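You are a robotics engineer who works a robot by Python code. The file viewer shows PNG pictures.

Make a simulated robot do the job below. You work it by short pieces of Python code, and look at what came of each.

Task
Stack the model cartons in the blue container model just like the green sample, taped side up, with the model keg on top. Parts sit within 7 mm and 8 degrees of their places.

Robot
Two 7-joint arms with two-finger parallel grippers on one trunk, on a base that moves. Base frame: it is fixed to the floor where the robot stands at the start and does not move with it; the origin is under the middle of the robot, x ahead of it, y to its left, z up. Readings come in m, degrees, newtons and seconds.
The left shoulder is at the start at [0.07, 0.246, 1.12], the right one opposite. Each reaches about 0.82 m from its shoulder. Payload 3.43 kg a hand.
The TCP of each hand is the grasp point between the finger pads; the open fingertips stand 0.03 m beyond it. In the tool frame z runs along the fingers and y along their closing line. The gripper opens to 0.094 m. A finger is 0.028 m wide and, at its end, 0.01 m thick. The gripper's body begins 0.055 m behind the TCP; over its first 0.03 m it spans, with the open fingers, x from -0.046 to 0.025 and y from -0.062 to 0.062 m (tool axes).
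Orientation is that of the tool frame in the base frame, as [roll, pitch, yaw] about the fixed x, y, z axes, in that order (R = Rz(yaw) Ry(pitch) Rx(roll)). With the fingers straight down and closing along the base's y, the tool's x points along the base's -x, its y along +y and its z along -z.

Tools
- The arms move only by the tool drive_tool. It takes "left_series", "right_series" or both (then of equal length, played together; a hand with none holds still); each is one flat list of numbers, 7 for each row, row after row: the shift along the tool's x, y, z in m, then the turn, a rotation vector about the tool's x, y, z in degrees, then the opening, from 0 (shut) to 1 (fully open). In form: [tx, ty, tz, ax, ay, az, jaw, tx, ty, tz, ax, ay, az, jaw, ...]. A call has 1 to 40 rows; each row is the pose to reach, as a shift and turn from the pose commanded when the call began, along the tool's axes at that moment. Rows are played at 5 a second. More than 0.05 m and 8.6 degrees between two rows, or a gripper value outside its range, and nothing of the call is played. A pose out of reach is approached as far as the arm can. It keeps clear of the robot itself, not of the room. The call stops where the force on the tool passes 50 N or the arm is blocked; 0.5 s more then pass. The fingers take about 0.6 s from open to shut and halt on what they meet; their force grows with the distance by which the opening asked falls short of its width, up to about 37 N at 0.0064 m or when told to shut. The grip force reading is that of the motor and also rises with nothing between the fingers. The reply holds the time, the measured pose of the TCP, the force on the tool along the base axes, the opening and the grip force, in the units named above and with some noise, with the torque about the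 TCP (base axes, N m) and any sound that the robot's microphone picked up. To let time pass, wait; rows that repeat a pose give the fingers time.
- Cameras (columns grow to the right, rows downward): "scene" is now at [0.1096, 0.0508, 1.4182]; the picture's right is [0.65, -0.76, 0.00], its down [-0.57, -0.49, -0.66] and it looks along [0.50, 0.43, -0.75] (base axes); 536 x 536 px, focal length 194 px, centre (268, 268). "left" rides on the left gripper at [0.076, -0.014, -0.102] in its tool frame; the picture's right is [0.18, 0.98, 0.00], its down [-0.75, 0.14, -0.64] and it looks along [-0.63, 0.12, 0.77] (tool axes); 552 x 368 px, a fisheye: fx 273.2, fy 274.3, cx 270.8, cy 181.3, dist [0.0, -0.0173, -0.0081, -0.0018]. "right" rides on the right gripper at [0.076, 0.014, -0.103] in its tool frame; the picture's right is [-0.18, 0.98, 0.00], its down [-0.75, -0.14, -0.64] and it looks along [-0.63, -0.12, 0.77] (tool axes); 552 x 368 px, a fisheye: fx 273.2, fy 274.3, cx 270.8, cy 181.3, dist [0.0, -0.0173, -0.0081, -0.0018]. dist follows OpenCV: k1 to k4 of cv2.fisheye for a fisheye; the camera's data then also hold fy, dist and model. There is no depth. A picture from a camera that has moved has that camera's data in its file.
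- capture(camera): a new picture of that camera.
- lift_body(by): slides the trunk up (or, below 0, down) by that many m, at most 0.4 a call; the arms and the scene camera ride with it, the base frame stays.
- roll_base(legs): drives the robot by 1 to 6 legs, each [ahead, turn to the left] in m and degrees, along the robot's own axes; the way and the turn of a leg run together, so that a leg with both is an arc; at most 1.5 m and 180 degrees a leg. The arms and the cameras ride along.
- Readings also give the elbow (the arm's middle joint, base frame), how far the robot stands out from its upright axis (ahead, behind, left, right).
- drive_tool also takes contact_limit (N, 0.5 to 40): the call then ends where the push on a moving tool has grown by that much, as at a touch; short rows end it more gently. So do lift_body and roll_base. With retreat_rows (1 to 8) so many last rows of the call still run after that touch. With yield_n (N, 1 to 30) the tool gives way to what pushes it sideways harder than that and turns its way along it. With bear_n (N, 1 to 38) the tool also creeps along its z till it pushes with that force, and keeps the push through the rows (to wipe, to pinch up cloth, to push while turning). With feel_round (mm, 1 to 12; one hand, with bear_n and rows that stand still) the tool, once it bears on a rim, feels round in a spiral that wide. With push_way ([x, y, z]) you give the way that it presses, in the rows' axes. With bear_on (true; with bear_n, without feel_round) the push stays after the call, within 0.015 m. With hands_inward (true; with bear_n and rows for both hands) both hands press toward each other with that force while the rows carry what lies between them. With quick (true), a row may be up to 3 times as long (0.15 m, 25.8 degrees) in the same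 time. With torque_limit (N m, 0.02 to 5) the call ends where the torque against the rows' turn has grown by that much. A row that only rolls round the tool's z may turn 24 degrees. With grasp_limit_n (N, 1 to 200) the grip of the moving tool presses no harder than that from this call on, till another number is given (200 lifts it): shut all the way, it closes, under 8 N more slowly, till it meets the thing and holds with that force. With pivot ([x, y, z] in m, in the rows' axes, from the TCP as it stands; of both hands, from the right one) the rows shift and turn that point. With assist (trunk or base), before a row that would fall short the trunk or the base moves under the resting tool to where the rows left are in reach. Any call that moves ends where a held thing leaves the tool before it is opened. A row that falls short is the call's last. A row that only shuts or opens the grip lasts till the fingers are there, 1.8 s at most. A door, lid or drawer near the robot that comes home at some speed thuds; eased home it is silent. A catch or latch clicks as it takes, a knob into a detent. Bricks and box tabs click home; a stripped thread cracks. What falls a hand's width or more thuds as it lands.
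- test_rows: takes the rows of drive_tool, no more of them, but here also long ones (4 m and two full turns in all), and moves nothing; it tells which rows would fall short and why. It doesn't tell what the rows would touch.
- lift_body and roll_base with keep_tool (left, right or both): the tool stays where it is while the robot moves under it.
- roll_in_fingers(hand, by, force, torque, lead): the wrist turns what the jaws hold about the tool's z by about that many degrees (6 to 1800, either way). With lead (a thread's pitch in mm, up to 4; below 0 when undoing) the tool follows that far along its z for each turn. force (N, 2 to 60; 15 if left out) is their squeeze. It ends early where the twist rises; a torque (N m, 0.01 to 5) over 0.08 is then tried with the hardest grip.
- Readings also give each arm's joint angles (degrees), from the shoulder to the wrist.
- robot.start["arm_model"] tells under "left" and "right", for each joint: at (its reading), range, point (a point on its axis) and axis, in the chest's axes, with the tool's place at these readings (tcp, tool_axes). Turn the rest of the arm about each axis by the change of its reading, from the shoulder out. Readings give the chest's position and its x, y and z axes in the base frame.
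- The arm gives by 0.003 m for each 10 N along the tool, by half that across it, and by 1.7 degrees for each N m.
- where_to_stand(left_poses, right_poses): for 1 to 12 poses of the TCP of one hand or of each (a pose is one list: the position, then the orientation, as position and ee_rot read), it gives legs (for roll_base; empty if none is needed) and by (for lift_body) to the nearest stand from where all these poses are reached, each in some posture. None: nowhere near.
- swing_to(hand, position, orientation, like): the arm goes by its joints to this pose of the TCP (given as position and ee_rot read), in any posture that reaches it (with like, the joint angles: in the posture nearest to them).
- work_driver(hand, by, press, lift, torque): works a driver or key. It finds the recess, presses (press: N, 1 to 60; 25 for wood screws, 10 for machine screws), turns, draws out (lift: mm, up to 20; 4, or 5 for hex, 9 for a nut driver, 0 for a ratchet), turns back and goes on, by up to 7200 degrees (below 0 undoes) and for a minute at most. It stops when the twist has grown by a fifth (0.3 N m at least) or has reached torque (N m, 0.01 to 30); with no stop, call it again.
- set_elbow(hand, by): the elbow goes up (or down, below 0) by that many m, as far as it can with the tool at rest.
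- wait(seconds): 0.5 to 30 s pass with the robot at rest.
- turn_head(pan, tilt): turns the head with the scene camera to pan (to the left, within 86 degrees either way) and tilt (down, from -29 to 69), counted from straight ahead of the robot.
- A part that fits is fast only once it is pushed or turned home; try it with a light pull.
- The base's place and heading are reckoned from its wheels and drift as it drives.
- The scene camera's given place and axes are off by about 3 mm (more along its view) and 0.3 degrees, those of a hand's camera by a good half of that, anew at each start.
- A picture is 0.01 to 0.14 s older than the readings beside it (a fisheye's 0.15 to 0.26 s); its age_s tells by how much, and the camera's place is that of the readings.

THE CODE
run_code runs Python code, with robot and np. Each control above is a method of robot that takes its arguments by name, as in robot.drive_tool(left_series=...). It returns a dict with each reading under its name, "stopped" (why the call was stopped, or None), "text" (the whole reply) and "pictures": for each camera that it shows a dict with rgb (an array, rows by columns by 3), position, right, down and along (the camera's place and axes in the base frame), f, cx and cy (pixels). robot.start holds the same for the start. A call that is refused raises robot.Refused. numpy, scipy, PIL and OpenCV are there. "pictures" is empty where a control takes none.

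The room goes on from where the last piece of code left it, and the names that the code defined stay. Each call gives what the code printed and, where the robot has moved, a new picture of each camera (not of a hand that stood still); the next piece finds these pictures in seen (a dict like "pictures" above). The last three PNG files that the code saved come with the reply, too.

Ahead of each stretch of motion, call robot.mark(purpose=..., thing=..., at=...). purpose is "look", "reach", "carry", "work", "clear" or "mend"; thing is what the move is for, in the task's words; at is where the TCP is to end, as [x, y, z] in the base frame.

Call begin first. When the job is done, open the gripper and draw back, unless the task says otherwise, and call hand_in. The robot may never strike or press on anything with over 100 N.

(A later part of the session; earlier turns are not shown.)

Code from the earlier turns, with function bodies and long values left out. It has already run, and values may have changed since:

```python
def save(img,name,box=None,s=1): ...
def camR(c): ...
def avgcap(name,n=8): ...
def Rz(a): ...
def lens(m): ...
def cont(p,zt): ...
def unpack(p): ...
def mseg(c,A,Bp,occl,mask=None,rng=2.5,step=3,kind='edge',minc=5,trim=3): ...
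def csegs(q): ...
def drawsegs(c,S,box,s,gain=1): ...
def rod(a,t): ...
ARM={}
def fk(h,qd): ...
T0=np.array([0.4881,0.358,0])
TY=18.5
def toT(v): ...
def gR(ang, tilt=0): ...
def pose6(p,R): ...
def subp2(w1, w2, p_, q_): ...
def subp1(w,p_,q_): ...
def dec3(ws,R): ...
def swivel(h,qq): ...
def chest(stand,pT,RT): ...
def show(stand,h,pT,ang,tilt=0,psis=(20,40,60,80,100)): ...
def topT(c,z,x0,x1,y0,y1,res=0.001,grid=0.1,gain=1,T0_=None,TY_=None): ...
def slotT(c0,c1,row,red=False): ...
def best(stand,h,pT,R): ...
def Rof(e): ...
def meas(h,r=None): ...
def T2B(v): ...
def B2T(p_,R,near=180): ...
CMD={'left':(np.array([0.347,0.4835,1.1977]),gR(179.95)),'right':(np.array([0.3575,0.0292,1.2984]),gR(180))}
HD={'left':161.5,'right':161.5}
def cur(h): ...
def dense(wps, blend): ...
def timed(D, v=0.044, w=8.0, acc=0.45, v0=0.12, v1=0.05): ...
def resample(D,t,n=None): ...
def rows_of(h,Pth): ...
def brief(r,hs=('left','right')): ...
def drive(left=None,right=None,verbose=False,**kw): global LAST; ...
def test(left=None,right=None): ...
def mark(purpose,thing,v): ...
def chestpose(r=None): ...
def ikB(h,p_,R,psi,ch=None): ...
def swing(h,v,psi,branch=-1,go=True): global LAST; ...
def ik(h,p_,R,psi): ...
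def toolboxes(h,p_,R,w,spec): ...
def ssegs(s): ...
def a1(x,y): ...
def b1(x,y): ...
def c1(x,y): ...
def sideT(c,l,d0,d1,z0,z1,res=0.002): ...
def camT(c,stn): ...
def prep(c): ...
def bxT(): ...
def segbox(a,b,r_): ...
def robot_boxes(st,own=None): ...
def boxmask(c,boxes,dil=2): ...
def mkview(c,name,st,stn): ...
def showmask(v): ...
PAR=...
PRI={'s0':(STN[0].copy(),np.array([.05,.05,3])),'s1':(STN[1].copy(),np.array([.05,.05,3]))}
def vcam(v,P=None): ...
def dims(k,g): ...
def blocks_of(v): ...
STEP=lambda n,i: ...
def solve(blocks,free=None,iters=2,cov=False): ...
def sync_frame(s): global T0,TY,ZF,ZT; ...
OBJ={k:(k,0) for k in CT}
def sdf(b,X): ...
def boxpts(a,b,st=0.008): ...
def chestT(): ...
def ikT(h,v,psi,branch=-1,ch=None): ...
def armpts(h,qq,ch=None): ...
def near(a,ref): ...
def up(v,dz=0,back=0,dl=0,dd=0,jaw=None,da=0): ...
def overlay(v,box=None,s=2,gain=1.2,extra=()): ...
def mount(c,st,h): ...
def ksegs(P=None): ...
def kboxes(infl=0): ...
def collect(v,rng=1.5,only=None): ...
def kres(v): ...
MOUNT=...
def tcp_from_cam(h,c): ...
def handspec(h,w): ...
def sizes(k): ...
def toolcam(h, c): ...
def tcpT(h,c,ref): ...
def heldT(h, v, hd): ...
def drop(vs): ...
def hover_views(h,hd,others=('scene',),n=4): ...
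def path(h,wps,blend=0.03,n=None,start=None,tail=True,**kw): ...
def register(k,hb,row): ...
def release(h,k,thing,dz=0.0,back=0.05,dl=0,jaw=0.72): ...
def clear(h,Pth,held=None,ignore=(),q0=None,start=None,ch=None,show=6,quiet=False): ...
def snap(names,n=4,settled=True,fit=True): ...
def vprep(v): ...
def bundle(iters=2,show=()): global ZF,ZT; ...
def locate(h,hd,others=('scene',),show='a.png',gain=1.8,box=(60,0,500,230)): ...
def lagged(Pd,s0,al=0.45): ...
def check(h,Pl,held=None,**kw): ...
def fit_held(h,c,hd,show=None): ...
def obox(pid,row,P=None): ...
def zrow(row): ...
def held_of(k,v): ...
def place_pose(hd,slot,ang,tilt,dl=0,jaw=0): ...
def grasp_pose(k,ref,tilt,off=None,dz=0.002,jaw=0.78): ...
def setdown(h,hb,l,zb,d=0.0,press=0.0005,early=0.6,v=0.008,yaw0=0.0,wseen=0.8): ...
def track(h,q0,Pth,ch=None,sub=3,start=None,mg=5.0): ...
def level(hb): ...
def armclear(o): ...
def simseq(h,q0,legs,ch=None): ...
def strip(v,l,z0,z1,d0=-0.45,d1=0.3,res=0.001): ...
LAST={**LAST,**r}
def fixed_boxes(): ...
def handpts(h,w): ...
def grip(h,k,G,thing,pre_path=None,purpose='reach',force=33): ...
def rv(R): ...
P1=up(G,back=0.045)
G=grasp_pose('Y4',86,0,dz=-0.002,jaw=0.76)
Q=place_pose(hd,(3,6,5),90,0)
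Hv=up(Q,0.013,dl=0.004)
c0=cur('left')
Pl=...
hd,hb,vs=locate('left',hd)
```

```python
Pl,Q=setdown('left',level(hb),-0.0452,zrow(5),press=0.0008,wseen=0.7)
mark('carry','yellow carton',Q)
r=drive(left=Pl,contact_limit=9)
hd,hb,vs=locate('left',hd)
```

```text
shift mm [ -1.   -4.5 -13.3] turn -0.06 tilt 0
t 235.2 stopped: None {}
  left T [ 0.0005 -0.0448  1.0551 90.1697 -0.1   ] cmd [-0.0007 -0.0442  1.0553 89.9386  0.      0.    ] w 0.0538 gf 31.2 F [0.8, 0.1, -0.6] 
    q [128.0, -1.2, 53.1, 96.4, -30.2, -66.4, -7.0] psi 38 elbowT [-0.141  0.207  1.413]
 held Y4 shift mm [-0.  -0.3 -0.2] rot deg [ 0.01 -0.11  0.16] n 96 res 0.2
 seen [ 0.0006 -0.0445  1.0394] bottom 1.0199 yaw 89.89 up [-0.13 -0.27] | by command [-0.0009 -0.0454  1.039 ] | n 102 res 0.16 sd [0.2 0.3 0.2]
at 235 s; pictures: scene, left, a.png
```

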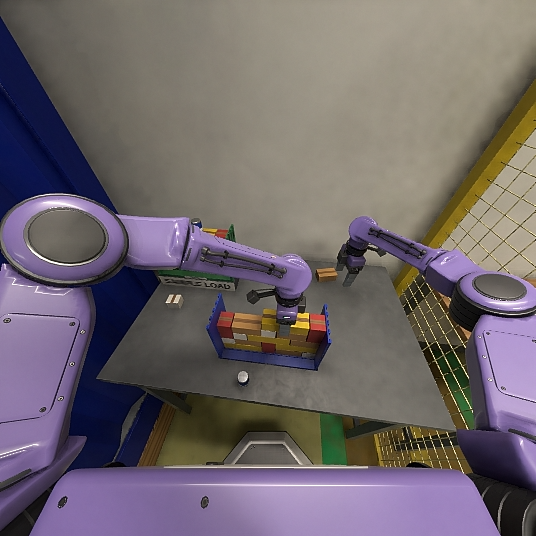

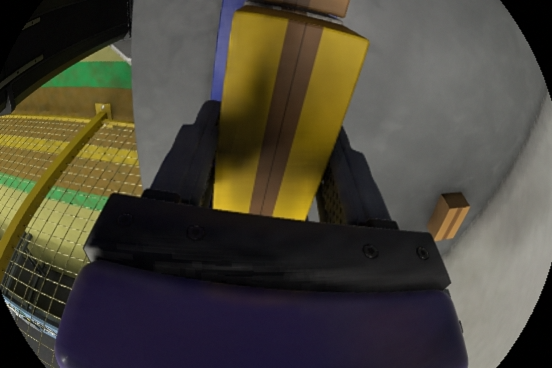

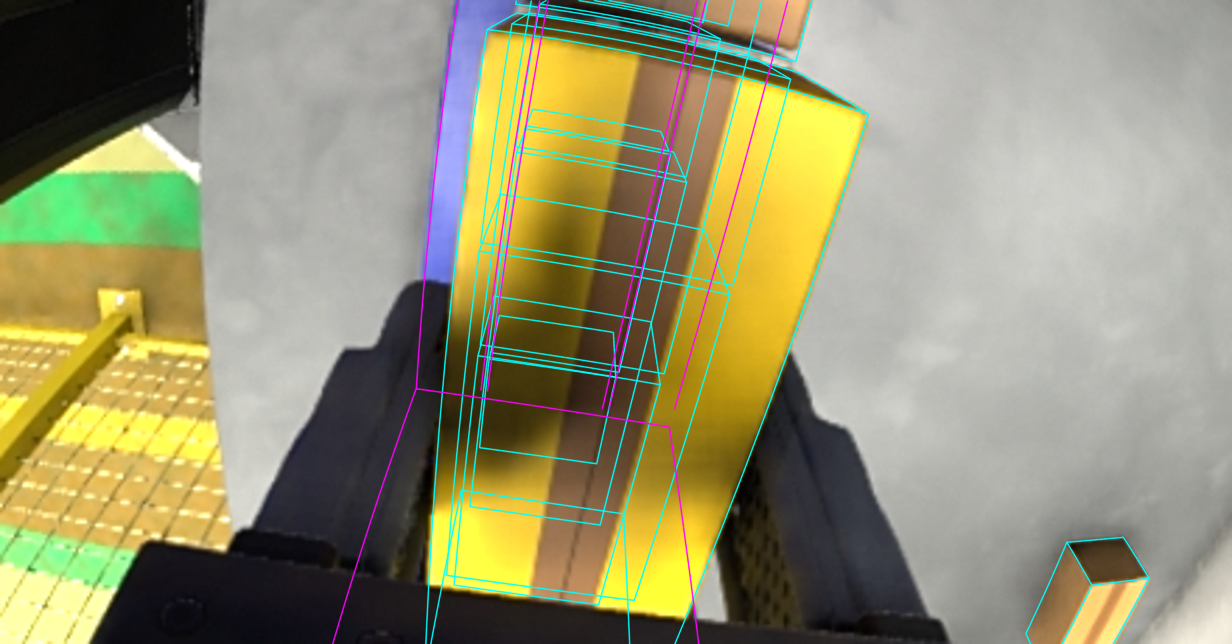

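```python
register('Y4',hb,5)
r=release('left','Y4','yellow carton',back=0.05)
vs=snap(('left','scene'))
save(overlay(vs[0],(60,0,500,230),2.8,1.6),'a.png')
c0=cur('left')
for ref,tilt in ((185.5,0),(185.5,8),(185.5,-8),(5.5,0),(5.5,-10)):
    G=grasp_pose('W5',ref,tilt,dz=-0.002,jaw=0.76); P1=up(G,back=0.045); a=G[3]
    Pl=path('left',[np.r_[0.0,0.03,1.145,90+(a-90)*0.1,0,0.76],np.r_[0.05,0.26,1.14,90+(a-90)*0.6,tilt*0.6,0.76],up(G,back=0.13),P1],blend=0.05)
    print(ref,tilt,np.round(G,4)); q=check('left',np.r_[Pl,[G]]); 
    X,rr=armpts('left',q,None); print('  max l',np.round((X[:,1]+rr).max(),3))
    test(left=np.r_[Pl,[G]])
```

```text
t 236.7 stopped: None {}
  left T [ 0.0024 -0.0463  1.1048 90.17    0.    ] cmd [-0.0007 -0.0442  1.1053 89.9386  0.      0.72  ] w 0.0678 gf 0.1 F [-0.4, -0.7, 0.1] 
    q [132.6, 0.7, 55.8, 95.4, -23.9, -72.9, -7.3] psi 38 elbowT [-0.161  0.212  1.435]
185.5 0 [  0.1375   0.4179   0.8846 185.3672   0.       0.76  ]
 clear left (19 rows): finger-table 6.8@19, finger-W5 9.0@19, finger-Y4 21.2@0, finger-wl 45.2@8, body-sample 48.8@19, body-W5 49.0@19
   joint margins [ 22  25  91  38 140  88 154] end q [ 98  27  22  51 -17 -61  13] psi 27
   with lag: finger-W5 9.0@20, finger-table 12.9@20, finger-Y4 19.8@0, finger-wl 44.3@8, body-sample 50.8@20
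  max l 0.462
test(19 rows): every row is in reach
185.5 8 [  0.1355   0.4177   0.8846 185.3672   8.       0.76  ]
 clear left (19 rows): finger-table 5.3@19, finger-W5 9.0@19, finger-Y4 21.2@0, finger-wl 45.8@7, body-W5 46.4@19, body-sample 60.2@19
   joint margins [ 21  25  91  36 134  89 153] end q [104  32  22  63 -28 -46  14] psi 30
   with lag: finger-W5 9.0@20, finger-table 11.3@20, finger-Y4 19.8@0, finger-wl 44.5@8, body-W5 52.4@20
  max l 0.459
test(19 rows): every row is in reach
185.5 -8 [  0.1396   0.4181   0.8846 185.3672  -8.       0.76  ]
 clear left (20 rows): finger-table 5.3@20, finger-W5 9.0@20, finger-Y4 21.0@0, arm-sload 43.7@16, body-sample 38.2@20, arm-swl 65.4@19
   joint margins [ 23  25  91  30 140  76 152] end q [ 89  21  22  32  -4 -80  14] psi 23
   with lag: finger-W5 9.0@20, finger-table 11.3@21, finger-Y4 19.7@0, arm-sload 44.4@18, body-sample 38.9@21
  max l 0.465
test(20 rows): every row is in reach
5.5 0 [0.1375 0.4179 0.8846 5.3672 0.     0.76  ]
 clear left (19 rows): finger-table 6.8@19, finger-W5 9.0@19, finger-Y4 21.1@0, body-sload 35.6@15, finger-wl 46.3@7, body-W5 49.0@19
   joint margins [ 34  25  85  38 113  67  20] end q [  85   39   62   51  -51  -75 -152] psi 63
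   with lag: finger-W5 9.0@20, finger-table 12.8@20, finger-Y4 19.7@0, body-sload 35.6@20, finger-wl 45.2@8
  max l 0.464
test(19 rows): every row is in reach
5.5 -10 [  0.1349   0.4177   0.8846   5.3672 -10.       0.76  ]
 clear left (19 rows): finger-table 5.0@19, finger-W5 9.0@19, finger-Y4 21.0@0, finger-wl 45.5@7, body-W5 45.8@19, body-sload 55.7@19
   joint margins [ 34  25  89  37 101  71  23] end q [  89   47   58   65  -63  -59 -149] psi 63
   with lag: finger-W5 9.0@20, finger-table 10.9@20, finger-Y4 19.7@0, finger-wl 44.6@8, body-W5 51.8@20
  max l 0.489
test(19 rows): every row is in reach
at 237 s; pictures: scene, left, a.png
```

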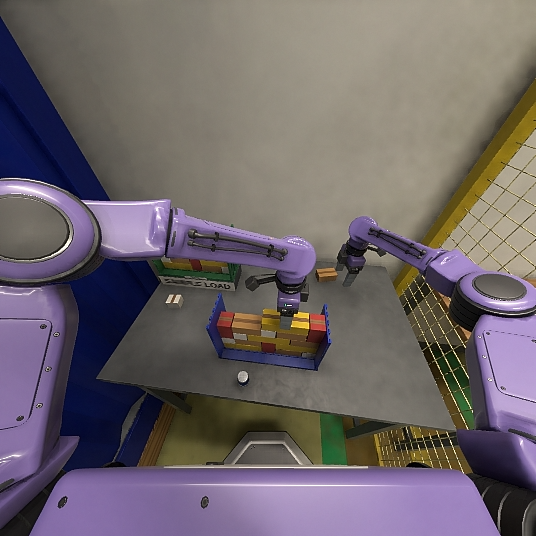

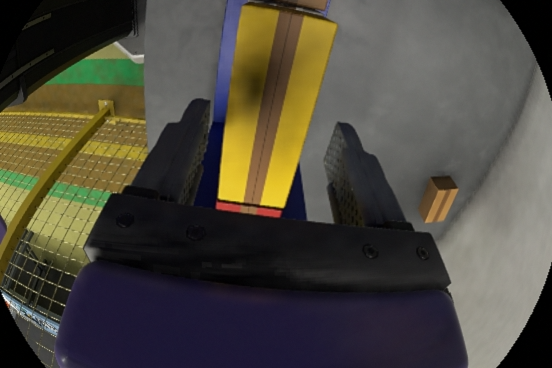

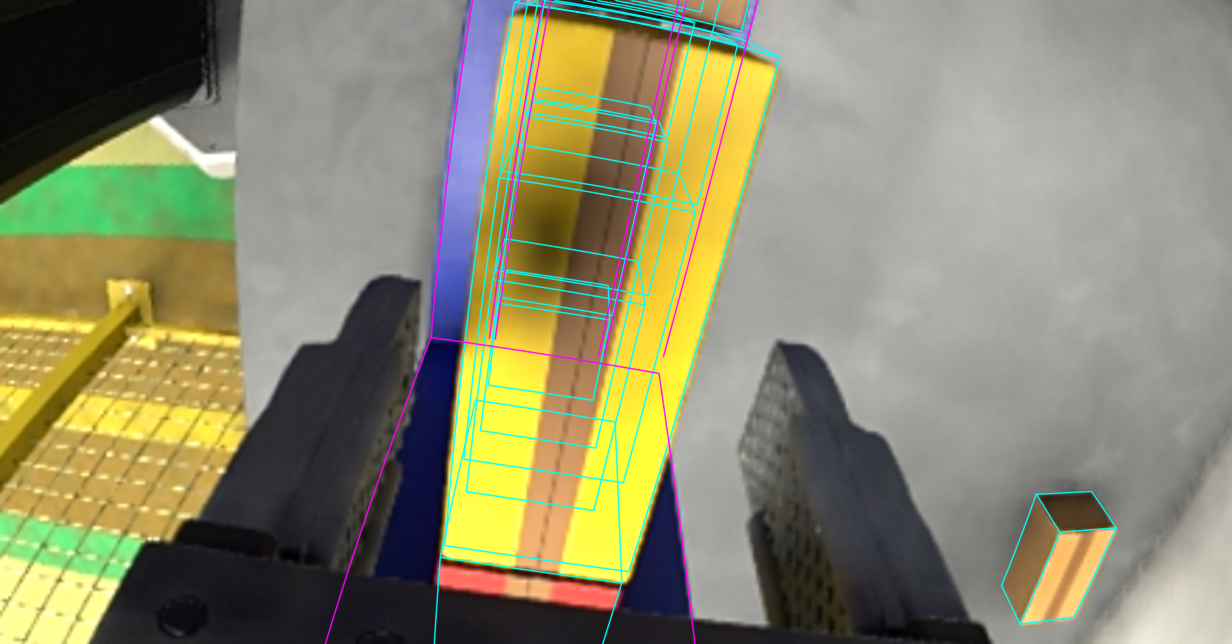

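```python
G=grasp_pose('W5',185.5,2,dz=-0.003,jaw=0.76); P1=up(G,back=0.045); a=G[3]
Pl=path('left',[np.r_[0.0,0.03,1.145,90+(a-90)*0.1,0,0.76],np.r_[0.05,0.26,1.14,90+(a-90)*0.6,1,0.76],up(G,back=0.13),P1],blend=0.05)
check('left',np.r_[Pl,[G]]); test(left=Pl)
mark('reach','white carton',G)
r=drive(left=Pl)
vs=snap(('left','scene'))
bundle(show=['Y4p','W5','W4p','B6'])
save(overlay(vs[0],(0,0,552,368),2.0,1.6),'a.png')
```

```text
clear left (19 rows): finger-table 5.4@19, finger-W5 9.0@19, finger-Y4 21.2@0, finger-wl 45.4@8, body-W5 47.3@19, body-sample 51.3@19
   joint margins [ 22  25  91  37 140  89 153] end q [100  28  22  54 -19 -57  13] psi 28
   with lag: finger-W5 9.0@20, finger-table 11.4@20, finger-Y4 19.8@0, finger-wl 44.3@8, body-W5 53.4@20
test(18 rows): every row is in reach
t 240.6 stopped: None {}
  left T [  0.1345   0.4189   0.9286 185.67     1.9   ] cmd [  0.1354   0.4177   0.9286 185.3672   2.       0.76  ] w 0.0712 gf 0.0 F [-0.3, 0.2, -0.5] 
    q [108.0, 29.3, 19.4, 60.7, -19.5, -59.2, 15.8] psi 28 elbowT [-0.148  0.369  1.302]
bundle 31223 0.143 [0.8477 0.0425 0.0877 0.1327 0.0496 0.0388 0.079  0.0401] [0.3169 0.1188 0.86   1.0646 0.0559 0.1189 0.003  0.0033] 32s
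  Y4p [ 0.0004 -0.0453 89.9717]
  W5 [0.1376 0.418  5.4012]
  W4p [ 0.0003 -0.0011 90.2641]
  B6 [  0.3726  -0.2323 104.167 ]
at 241 s; pictures: scene, left, a.png
```

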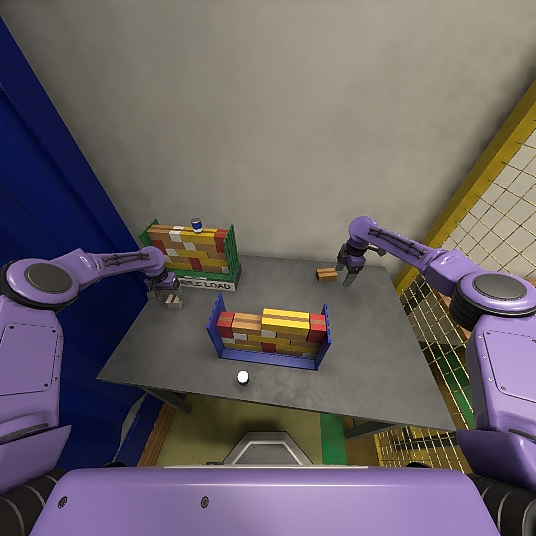

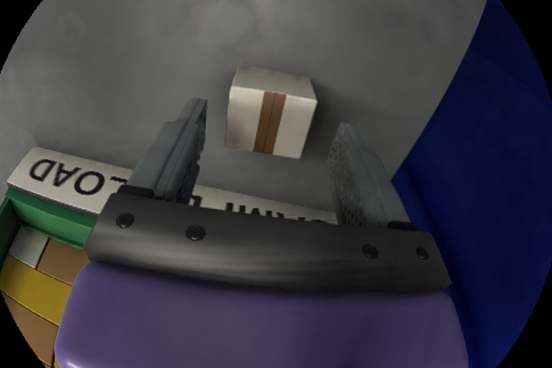

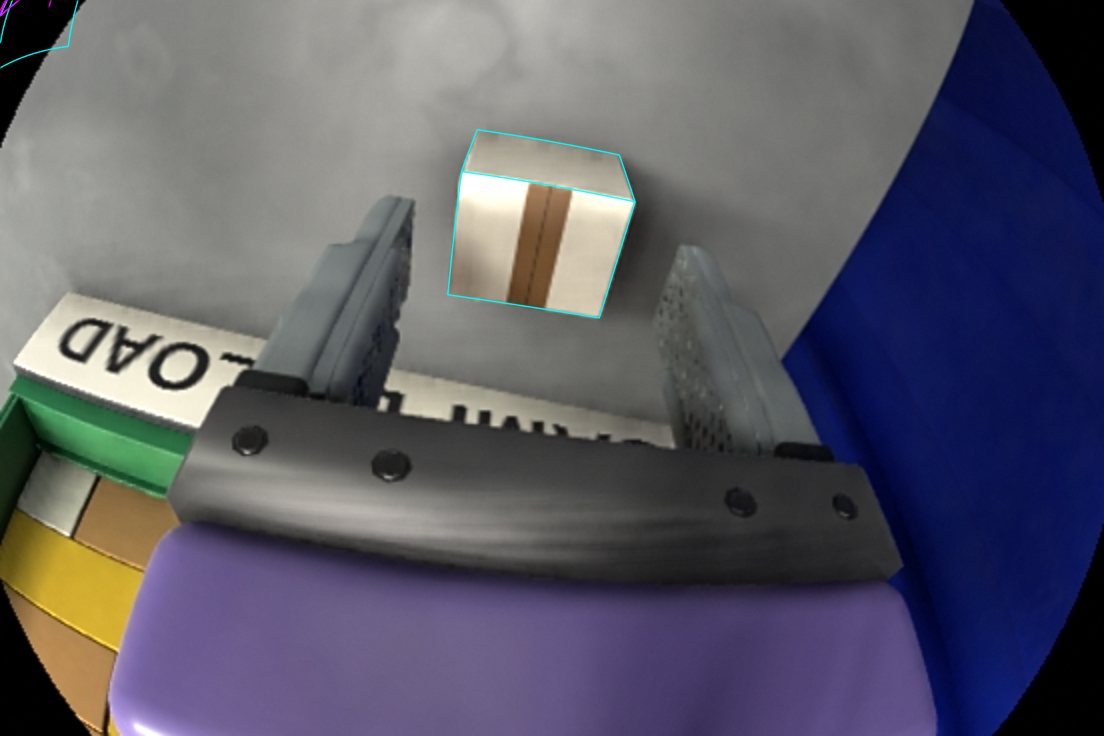

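```python
G=grasp_pose('W5',185.5,2,dz=-0.003,jaw=0.76)
hd=grip('left','W5',G,'white carton')
print(hd)
Q=place_pose(hd,(2,3,5),90,2,dl=-0.0006); Hv=up(Q,0.013,dl=0.005); c0=cur('left')
Pl=path('left',[up(c0,0.10,dd=-0.015,da=-8),np.r_[0.05,0.31,1.14,135,2,0],np.r_[0.0,0.10,1.14,92,2,0],up(Hv,0.03,dl=0.012),Hv],blend=0.04,v=0.036,acc=0.3)
print(np.round(Q,4)); check('left',Pl,hd); test(left=Pl)
```

```text
t 242.7 stopped: None {}
  left T [  0.1368   0.4178   0.8826 185.6994   1.9   ] cmd [  0.137    0.4179   0.8835 185.4012   2.       0.    ] w 0.0535 gf 29.7 F [-0.9, -0.1, 0.6] 
    q [99.7, 27.4, 21.1, 54.0, -18.3, -56.9, 13.1] psi 27 elbowT [-0.138  0.364  1.265]
 held W5 shift mm [-0.4 -0.2 -0.8] rot deg [ 0.05 -0.7  -0.01] n 136 res 0.22
('W5', array([-0.0003, -0.0002,  0.0156]), array([[ 0.9997, -0.0002, -0.0227],
       [-0.0001, -1.    ,  0.0009],
       [-0.0227, -0.0009, -0.9997]]))
[ 0.0002  0.0453  1.0552 90.      2.      0.    ]
 clear left (22 rows): held-Y4 6.8@22, finger-table 10.0@0, held-B5 14.0@22, finger-Y4 14.7@22, held-W4 16.4@22, finger-B5 18.9@22
   joint margins [ 21  38 100  33 131  87 154] end q [134  15  46 109 -33 -63 -16] psi 40
   with lag: held-Y4 7.0@23, finger-table 8.0@0, held-B5 14.4@23, finger-Y4 14.9@23, held-W4 16.9@23
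test(22 rows): every row is in reach
at 243 s; pictures: scene, left
```

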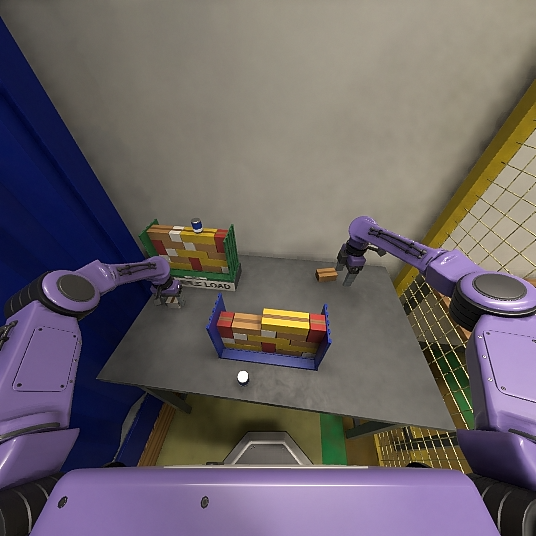

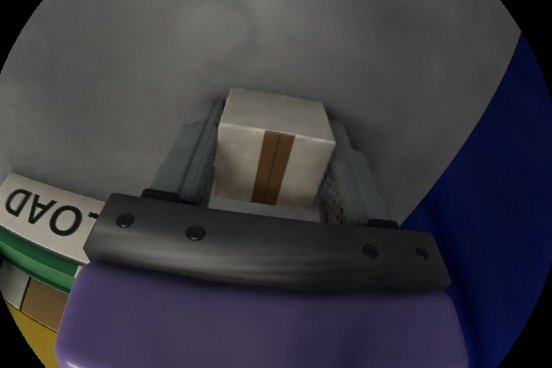

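```python
mark('carry','white carton',Q)
r=drive(left=Pl)
hd,hb,vs=locate('left',hd)
```

```text
t 247.4 stopped: None {}
  left T [ 0.001   0.049   1.0687 90.6104  2.1001] cmd [ 0.0002  0.0503  1.0682 90.      2.      0.    ] w 0.0535 gf 29.9 F [-0.2, -0.4, -0.2] 
    q [133.0, 15.0, 47.2, 108.3, -33.7, -63.7, -14.5] psi 41 elbowT [-0.171  0.286  1.428]
 held W5 shift mm [ 0.1 -0.1 -0.1] rot deg [0.05 0.22 0.08] n 139 res 0.24
 seen [0.0016 0.0485 1.053 ] bottom 1.0336 yaw 90.35 up [-0.07  0.53] | by command [0.0001 0.0495 1.0528] | n 132 res 0.28 sd [0.2 0.2 0.2]
at 247 s; pictures: scene, left, a.png
```

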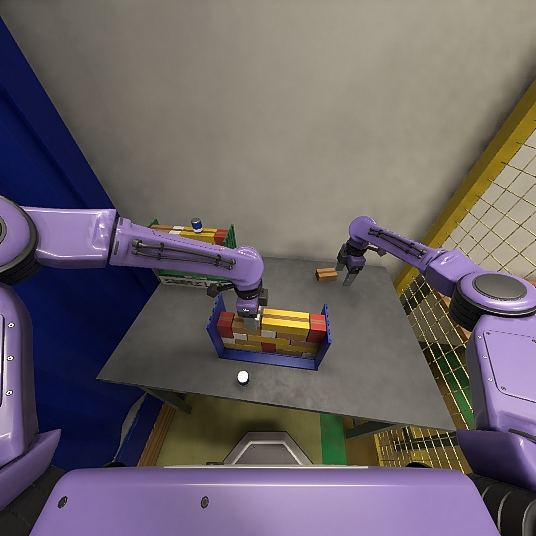

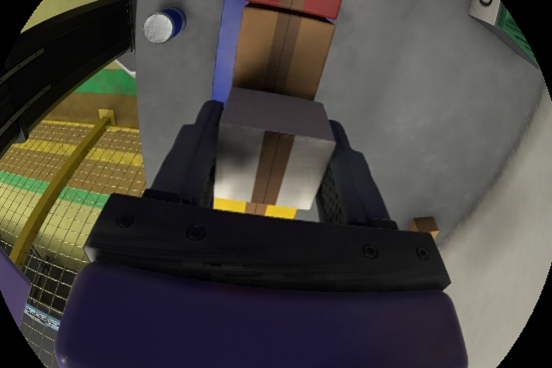

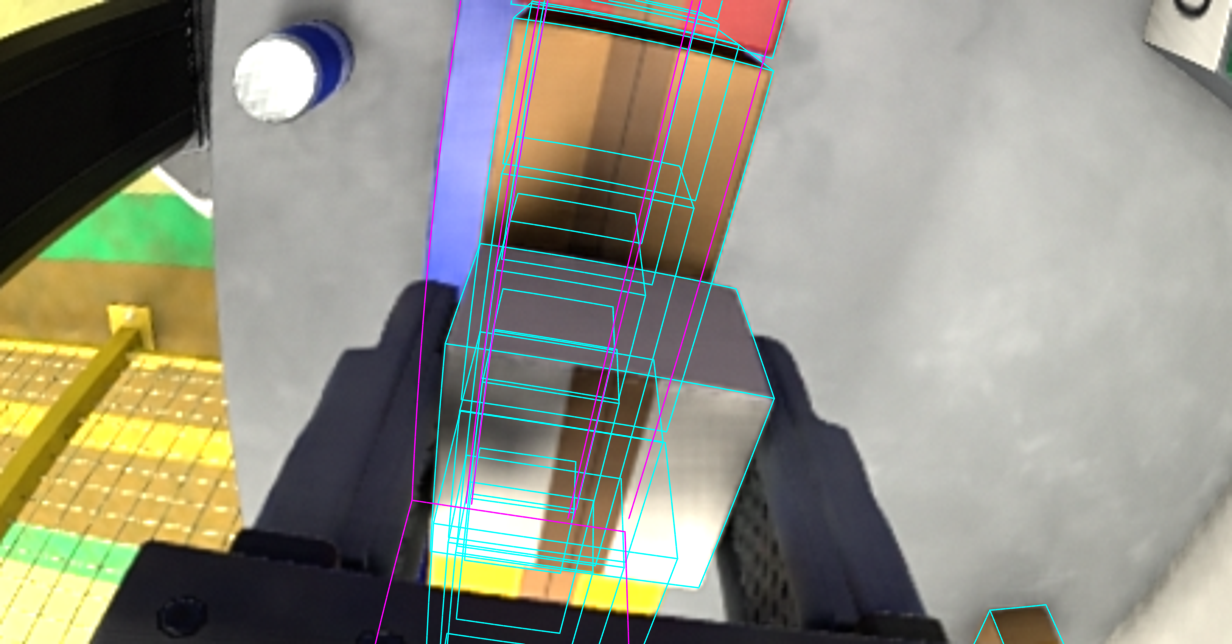

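```python
Pl,Q=setdown('left',level(hb),0.0443,zrow(5),press=0.0008,wseen=0.8)
mark('carry','white carton',Q)
r=drive(left=Pl,contact_limit=9)
hd,hb,vs=locate('left',hd)
```

```text
shift mm [ -1.3  -4.4 -13.9] turn -0.35 tilt 0
t 248.6 stopped: None {}
  left T [ 0.0004  0.0462  1.0553 90.0063  2.    ] cmd [-0.0011  0.0459  1.0543 89.6465  2.      0.    ] w 0.0535 gf 30.0 F [-0.9, 0.4, 0.7] 
    q [131.7, 13.7, 46.7, 108.2, -35.3, -61.7, -14.7] psi 41 elbowT [-0.165  0.28   1.427]
 held W5 shift mm [-0.1 -0.1  0.1] rot deg [0.06 0.25 0.03] n 134 res 0.21
 seen [-0.0001  0.0441  1.0404] bottom 1.0210 yaw 89.93 up [-0.07  0.27] | by command [-0.0013  0.045   1.0388] | n 115 res 0.22 sd [0.1 0.2 0.2]
at 249 s; pictures: scene, left, a.png
```

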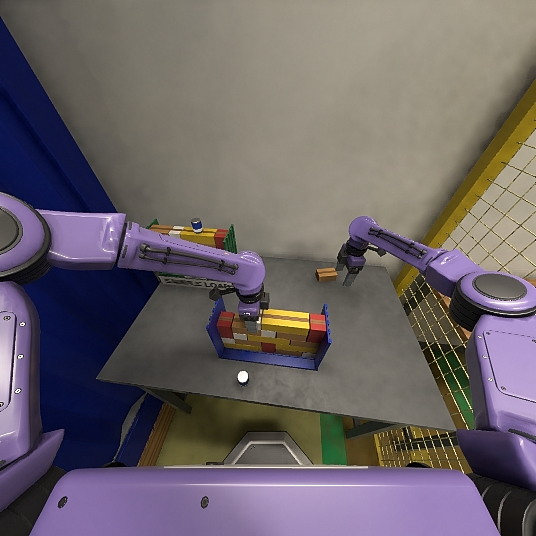

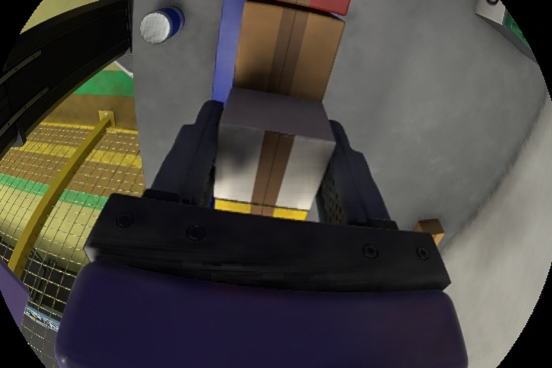

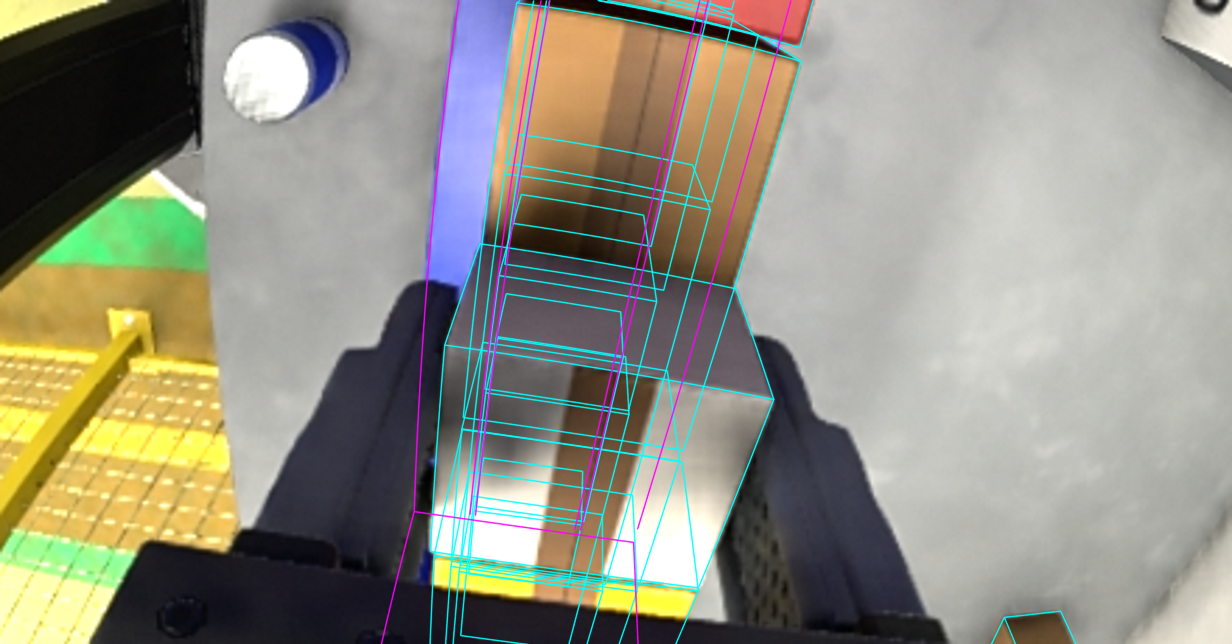

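```python
register('W5',hb,5)
r=release('left','W5','white carton',back=0.05)
vs=snap(('left','scene'))
bundle(show=['Y4p','W5p','B6'])
save(overlay(vs[0],(60,0,500,230),2.8,1.6),'a.png')
print(LAST['text'])
print(PAR['s0'] if 's0' in PAR else None,PAR['s1'],PRI['s1'])
```

```text
t 250.3 stopped: None {}
  left T [ 0.0014  0.0463  1.1047 90.1994  2.    ] cmd [-0.0011  0.0476  1.1043 89.6465  2.      0.72  ] w 0.0676 gf 0.2 F [-0.1, 0.3, -0.6] 
    q [136.0, 16.3, 49.7, 107.5, -29.1, -69.1, -14.5] psi 42 elbowT [-0.185  0.294  1.44 ]
bundle 32479 0.145 [0.8478 0.0425 0.0877 0.1328 0.0496 0.0388 0.0789 0.0401] [0.3169 0.1189 0.8601 1.0647 0.0559 0.119  0.003  0.0033] 33s
  Y4p [ 0.0004 -0.0454 89.9152]
  W5p [ 0.0001  0.0442 89.9733]
  B6 [  0.3727  -0.2323 104.1816]
time_s: 250.3
left_position: [0.4751, 0.4122, 1.1047]
left_ee_rot: [180.0, 2.0, 109.0]
left_force: [-0.1, 0.3, -0.6]
left_ft_torque: [0.0, -0.02, 0.0]
left_width: 0.0676
left_finger_force: 0.2
left_joint angles: [136.0, 16.3, 49.7, 107.5, -29.1, -69.1, -14.5]
left_elbow: [0.2189, 0.5863, 1.4399]
right_position: [0.8102, 0.2025, 1.0191]
right_ee_rot: [-180.0, 1.9, -59.2]
right_force: [0.1, 0.2, 1.0]
right_ft_torque: [0.0, 0.02, -0.03]
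right_width: 0.0709
right_finger_force: 0.1
right_joint angles: [98.0, 33.3, 65.2, 55.8, -43.5, -91.7, -49.1]
right_elbow: [0.558, -0.0118, 1.2722]
left joints allow a turn about the tool's z of: [220.0, -170.0]
trunk travel left (down, up): [-0.83, 0.01]
robot x, y, heading: [0.0992, 0.1911, 25.5]
stands out: [0.706, 0.272, 0.375, 0.455]
chest position: [0.1008, 0.19, 1.2499]
chest axes: [[0.9014, 0.433, -0.0004], [-0.433, 0.9014, 0.0001], [0.0004, 0.0, 1.0]]
head pan, tilt: [0.0, 44.9]
[ 0.4934  0.3597 18.2123] [ 0.4887  0.3679 18.7923] (array([ 0.4881,  0.358 , 18.5   ]), array([0.05, 0.05, 3.  ]))
at 250 s; pictures: scene, left, a.png
```

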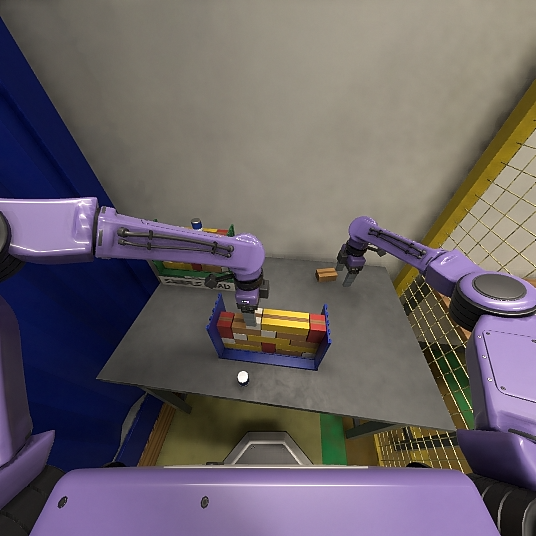

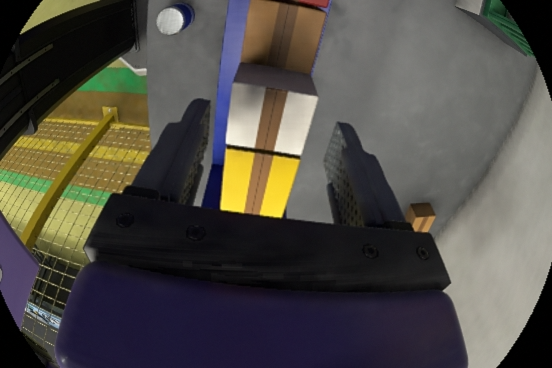

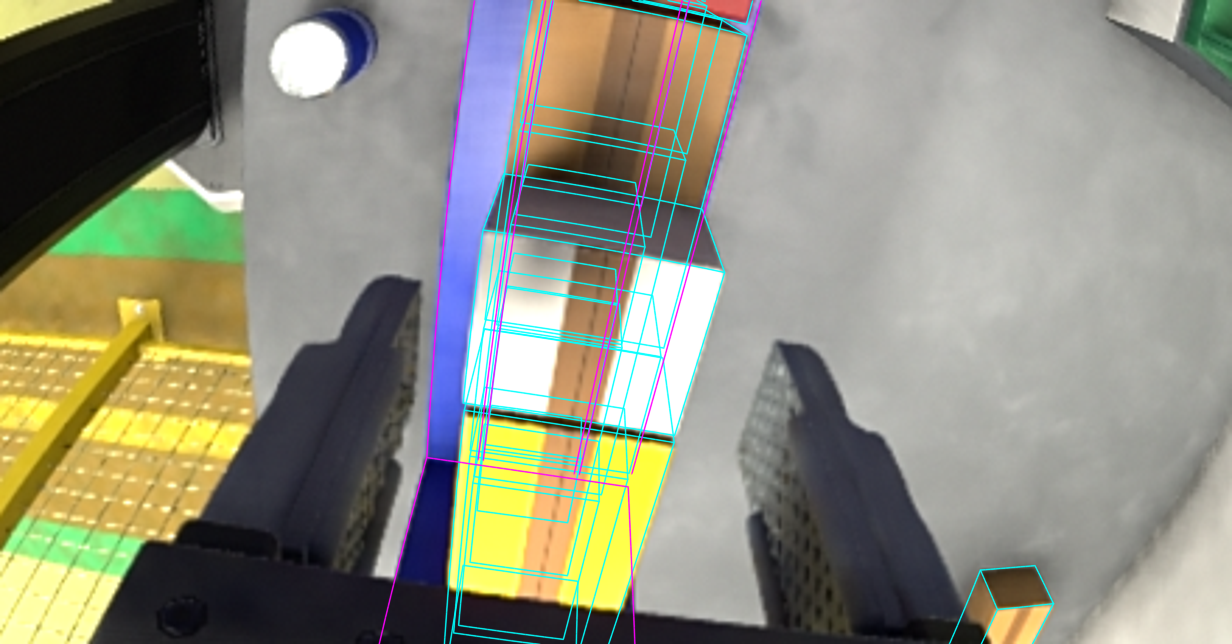

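```python
c_,Rc_=chestT(); print(np.round(c_,4),np.round(Rc_,3))
bT=Rz(-TY)@(np.r_[LAST['robot x, y, heading'][:2],0]-T0); print('base',bT)
def chturn(th,dz=0,fw=0):
    return (bT+Rz(th)@(c_-bT)+np.array([0,0,dz])+fw*(Rz(th)@Rc_)[:,0], Rz(th)@Rc_)
def turnq(h,th,dz=0):
    q=np.array(LAST[h+'_joint angles']); v=cur(h)
    for t in np.linspace(0,1,16)[1:]: q=track(h,q,np.array([v]),chturn(th*t,dz*t),sub=1,start=v)[-1]
    return q
for th in (15,20,25,30,35):
  for tilt in (0,10):
    ch=chturn(th); q=turnq('right',th)
    G=grasp_pose('B6',284,tilt,dz=-0.003,jaw=0.76)
    s=cur('right'); Pl=path('right',[up(G,back=0.08),G],blend=0.04,start=s); qs=track('right',q,Pl,ch,sub=2,start=s)
    p_,R_,pt,_=fk('right',qs[-1]); err=np.linalg.norm(ch[0]+ch[1]@p_-G[:3])
    print(th,tilt,'q after turn',np.round(q),'grasp',np.round(qs[-1]),'err %.4f'%err,'sh-wr %.3f'%np.linalg.norm(pt[5]-pt[1]))
print(ARM['right']['rng'].T)
```

```text
[-0.4245 -0.0435  1.2499] [[ 0.993 -0.12   0.   ]
 [ 0.12   0.993 -0.   ]
 [-0.     0.     1.   ]]
base [-0.4257 -0.0419  0.    ]
15 0 q after turn [107.  64.  60.  79. -51. -91. -42.] grasp [  46.   36.  352.  -66. -264. -150.  -28.] err 0.2125 sh-wr 0.491
15 10 q after turn [107.  64.  60.  79. -51. -91. -42.] grasp [ 158.  129.   78.  190. -327. -158. -275.] err 0.6759 sh-wr 0.045
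20 0 q after turn [110.  74.  58.  84. -53. -93. -40.] grasp [ 80.  31.  30.  17.  -2. -79. -80.] err 0.0284 sh-wr 0.626
20 10 q after turn [110.  74.  58.  84. -53. -93. -40.] grasp [  25.   36.  410.  -69. -251. -185.  -34.] err 0.3179 sh-wr 0.480
25 0 q after turn [114.  85.  58.  88. -56. -97. -38.] grasp [117.  85.  28. 121. -53. -39. -55.] err 0.3782 sh-wr 0.363
25 10 q after turn [114.  85.  58.  88. -56. -97. -38.] grasp [ 77.  38.  32.  12.  10. -85. -85.] err 0.0162 sh-wr 0.627
30 0 q after turn [ 116.   95.   60.   92.  -59. -103.  -36.] grasp [ 79.  52.  58.  28. -34. -78. -74.] err 0.0000 sh-wr 0.620
30 10 q after turn [ 116.   95.   60.   92.  -59. -103.  -36.] grasp [ 62.  38.  46. -10.  13. -98. -83.] err 0.0228 sh-wr 0.616
35 0 q after turn [ 117.  106.   63.   94.  -60. -108.  -35.] grasp [ 84.  62.  51.  39. -34. -73. -74.] err 0.0000 sh-wr 0.609
35 10 q after turn [ 117.  106.   63.   94.  -60. -108.  -35.] grasp [ 77.  59.  52.  26. -13. -80. -85.] err 0.0000 sh-wr 0.622
[[ -66.  -23. -147.    2. -164. -164. -172.]
 [ 170.  147.  147.  144.  164.  164.  172.]]
at 250 s; pictures: none, as the robot has not moved
```

```python
TH=33; ch=chturn(TH); fx=fixed_boxes(); allb={**fx,**{k:obox(*o) for k,o in OBJ.items()}}
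# left hand goes up first and rides along
cl=cur('left'); Lw=np.r_[-0.035,0.10,1.155,95,2,0.6]
PlL=path('left',[Lw],v=0.03); qL=check('left',PlL)
q=np.array(LAST['right_joint angles']); v=cur('right')
for t in np.linspace(0,1,7)[1:]:
    c=chturn(TH*t); q=track('right',q,np.array([v]*3),c,sub=1,start=v)[-1]
    X,rad=armpts('right',q,c); dR={k:(sdf(b,X)-rad).min() for k,b in allb.items()}; kR=min(dR,key=dR.get)
    XL,radL=armpts('left',qL,c); pL=bT+Rz(TH*t)@(Lw[:3]-bT); F,Bd=handpts('left',0.06); HP=pL+np.r_[F,Bd]@gR(Lw[3]+TH*t,Lw[4]).T
    dL={k:min((sdf(b,XL)-radL).min(),sdf(b,HP).min()) for k,b in allb.items()}; kL=min(dL,key=dL.get)
    print('%.0f'%(TH*t),'R',kR,'%.3f'%dR[kR],'elbow',np.round(X[0],3),'| L',kL,'%.3f'%dL[kL],'curtain %.3f'%dL['curtain'],np.round(pL,3))
G=grasp_pose('B6',284,0,dz=-0.003,jaw=0.76)
Qs=np.r_[0,0.1128,zrow(5)+0.0358,270,0,0]
legs=[('grasp',[up(G,back=0.08),G],0.04),('carry',[up(G,0.10,dd=-0.02),np.r_[0.22,-0.12,1.15,278,0,0],np.r_[0.02,0.09,1.15,270,0,0],up(Qs,0.052),Qs],0.04),('away',[up(Qs,0.08),np.r_[0.05,-0.30,1.16,280,0,0.7]],0.04)]
simseq('right',q,legs,ch)
```

```text
clear left (7 rows): finger-W5 18.2@0, finger-Y4 24.3@0, finger-B5 57.6@0, finger-W4 60.6@0, finger-wl 73.3@4, finger-R1 77.3@0
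   joint margins [ 22  40  97  26 135  89 157] end q [148  28  47 118 -24 -75 -11] psi 43
   with lag: finger-W5 17.4@0, finger-Y4 22.9@0, finger-B5 56.6@0, finger-W4 59.3@0, finger-wl 73.3@6
6 R fence 0.175 elbow [-0.047 -0.403  1.281] | L wl 0.060 curtain 0.178 [-0.05   0.137  1.155]
11 R fence 0.163 elbow [-0.041 -0.415  1.283] | L wl 0.061 curtain 0.166 [-0.069  0.172  1.155]
16 R fence 0.154 elbow [-0.037 -0.424  1.279] | L wl 0.069 curtain 0.157 [-0.091  0.205  1.155]
22 R fence 0.149 elbow [-0.037 -0.429  1.267] | L wl 0.093 curtain 0.153 [-0.117  0.236  1.155]
27 R fence 0.149 elbow [-0.04  -0.429  1.246] | L wl 0.127 curtain 0.152 [-0.145  0.264  1.155]
33 R fence 0.155 elbow [-0.045 -0.423  1.22 ] | L curtain 0.156 curtain 0.156 [-0.175  0.29   1.155]
  grasp  wr 106 mm, psi 48, margins [ 51  48  89  33 104  60  98]
  carry  wr 120 mm, psi 66, margins [ 32  62  89  24 111  41 101]
  away   fence 106 mm, psi 110, margins [ 21  14  47   2 115   5 123]
at 250 s; pictures: none, as the robot has not moved
```

```python
Lw[5]=0.72
PlL=path('left',[Lw],v=0.03)
mark('clear','white carton',Lw)
r=drive(left=PlL)
G=grasp_pose('B6',284,0,dz=-0.003,jaw=0.76)
mark('reach','brown carton',G)
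OLD=dict(LAST); OLDR=cur('right')
r=robot.roll_base(legs=[[0,TH]],keep_tool='right')
print(r['text']); LAST={**LAST,**r}
```

```text
t 251.9 stopped: None {}
  left T [-0.0343  0.1001  1.1548 95.3114  2.1   ] cmd [-0.035  0.1    1.155 95.     2.     0.72 ] w 0.0676 gf 0.0 F [-0.4, -0.5, -0.1] 
    q [148.2, 27.5, 46.3, 117.4, -23.7, -74.8, -11.9] psi 42 elbowT [-0.243  0.343  1.468]
time_s: 257.5
left_position: [0.2275, 0.5859, 1.1562]
left_ee_rot: [179.8, 2.0, 147.5]
left_force: [0.5, 0.2, -0.5]
left_ft_torque: [0.0, 0.01, 0.01]
left_width: 0.0676
left_finger_force: 0.0
left_joint angles: [147.9, 27.7, 46.5, 117.6, -24.3, -74.8, -11.2]
left_elbow: [-0.0913, 0.5733, 1.4639]
right_position: [0.8094, 0.2065, 1.0187]
right_ee_rot: [-179.9, 2.1, -58.8]
right_force: [0.0, 0.0, -0.1]
right_ft_torque: [0.06, -0.02, -0.02]
right_width: 0.0709
right_finger_force: 0.1
right_joint angles: [118.1, 101.4, 60.0, 92.8, -60.1, -105.5, -36.0]
right_elbow: [0.5838, -0.044, 1.2235]
trunk travel left (down, up): [-0.832, 0.008]
robot x, y, heading: [0.1007, 0.183, 59.0]
stands out: [0.461, 0.272, 0.436, 0.691]
chest position: [0.0999, 0.1886, 1.2524]
chest axes: [[0.5151, 0.8571, -0.0001], [-0.8571, 0.5151, 0.0], [0.0001, 0.0001, 1.0]]
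head pan, tilt: [0.0, 44.9]
at 258 s; pictures: scene, right, left
```

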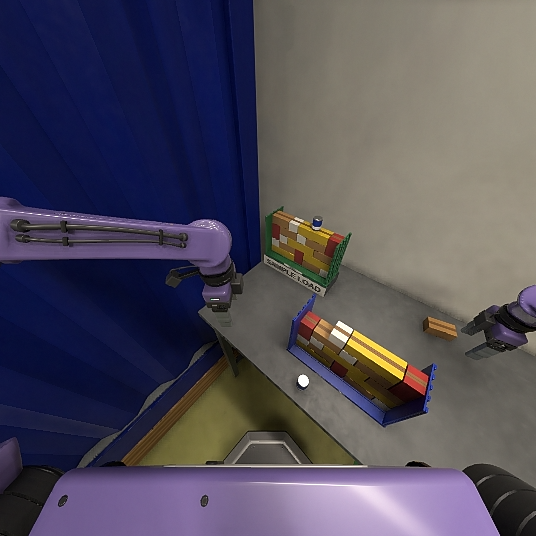

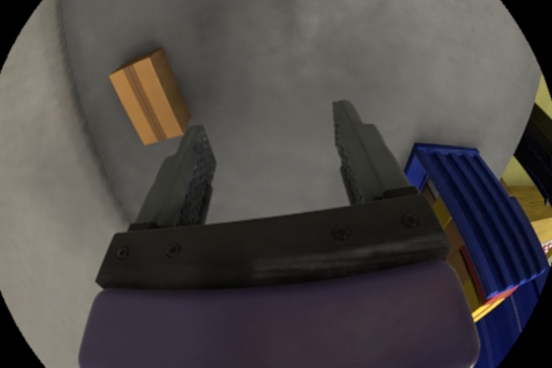

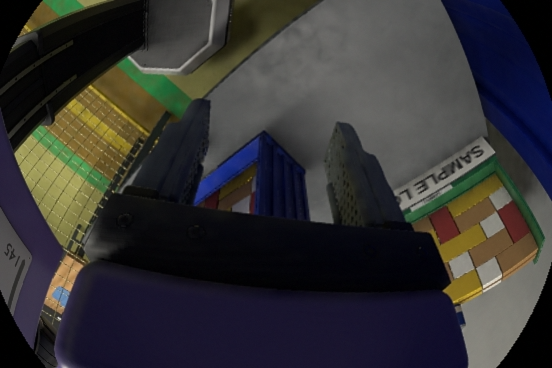

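```python
def tcp_avg(h,n=10):
    c=avgcap(h,n); R=camR(c)@MOUNT[h][1].T; U,_,Vt=np.linalg.svd(R); R=U@Vt
    return np.array(c['position'])-R@MOUNT[h][0],R
oldC=dict(CMD)
for h in ('left','right'):
    p_,R_=tcp_avg(h); pm,Rm=meas(h); print(h,np.round(p_,4),np.round(pm,4),np.round(np.degrees(rv(Rm.T@R_)),2),'old cmd',np.round(oldC[h][0],4),np.round(np.degrees(rv(oldC[h][1].T@R_)),2))
    CMD[h]=(p_,R_)
HD['left']+=33.5
PAR['s2']=PAR['s1'].copy(); PRI['s2']=(PAR['s1'].copy(),np.array([0.05,0.05,3.])); CURS=2
vs=snap(('scene','right','left'),fit=False,settled=False)
save(overlay(vs[0],(250,190,536,440),4,1.3),'a.png')
save(overlay(vs[1],(0,0,552,368),2,1.3),'b.png')
```

```text
left [0.2262 0.5853 1.1543] [0.2275 0.5859 1.1562] [ 0.    0.03 -0.12] old cmd [0.4233 0.4513 1.155 ] [ -1.36   0.09 -33.81]
right [0.8091 0.2065 1.0188] [0.8094 0.2065 1.0187] [-0.03 -0.07  0.09] old cmd [0.8094 0.2022 1.02  ] [ 0.05 -0.17 -0.3 ]
at 258 s; pictures: a.png, b.png
```

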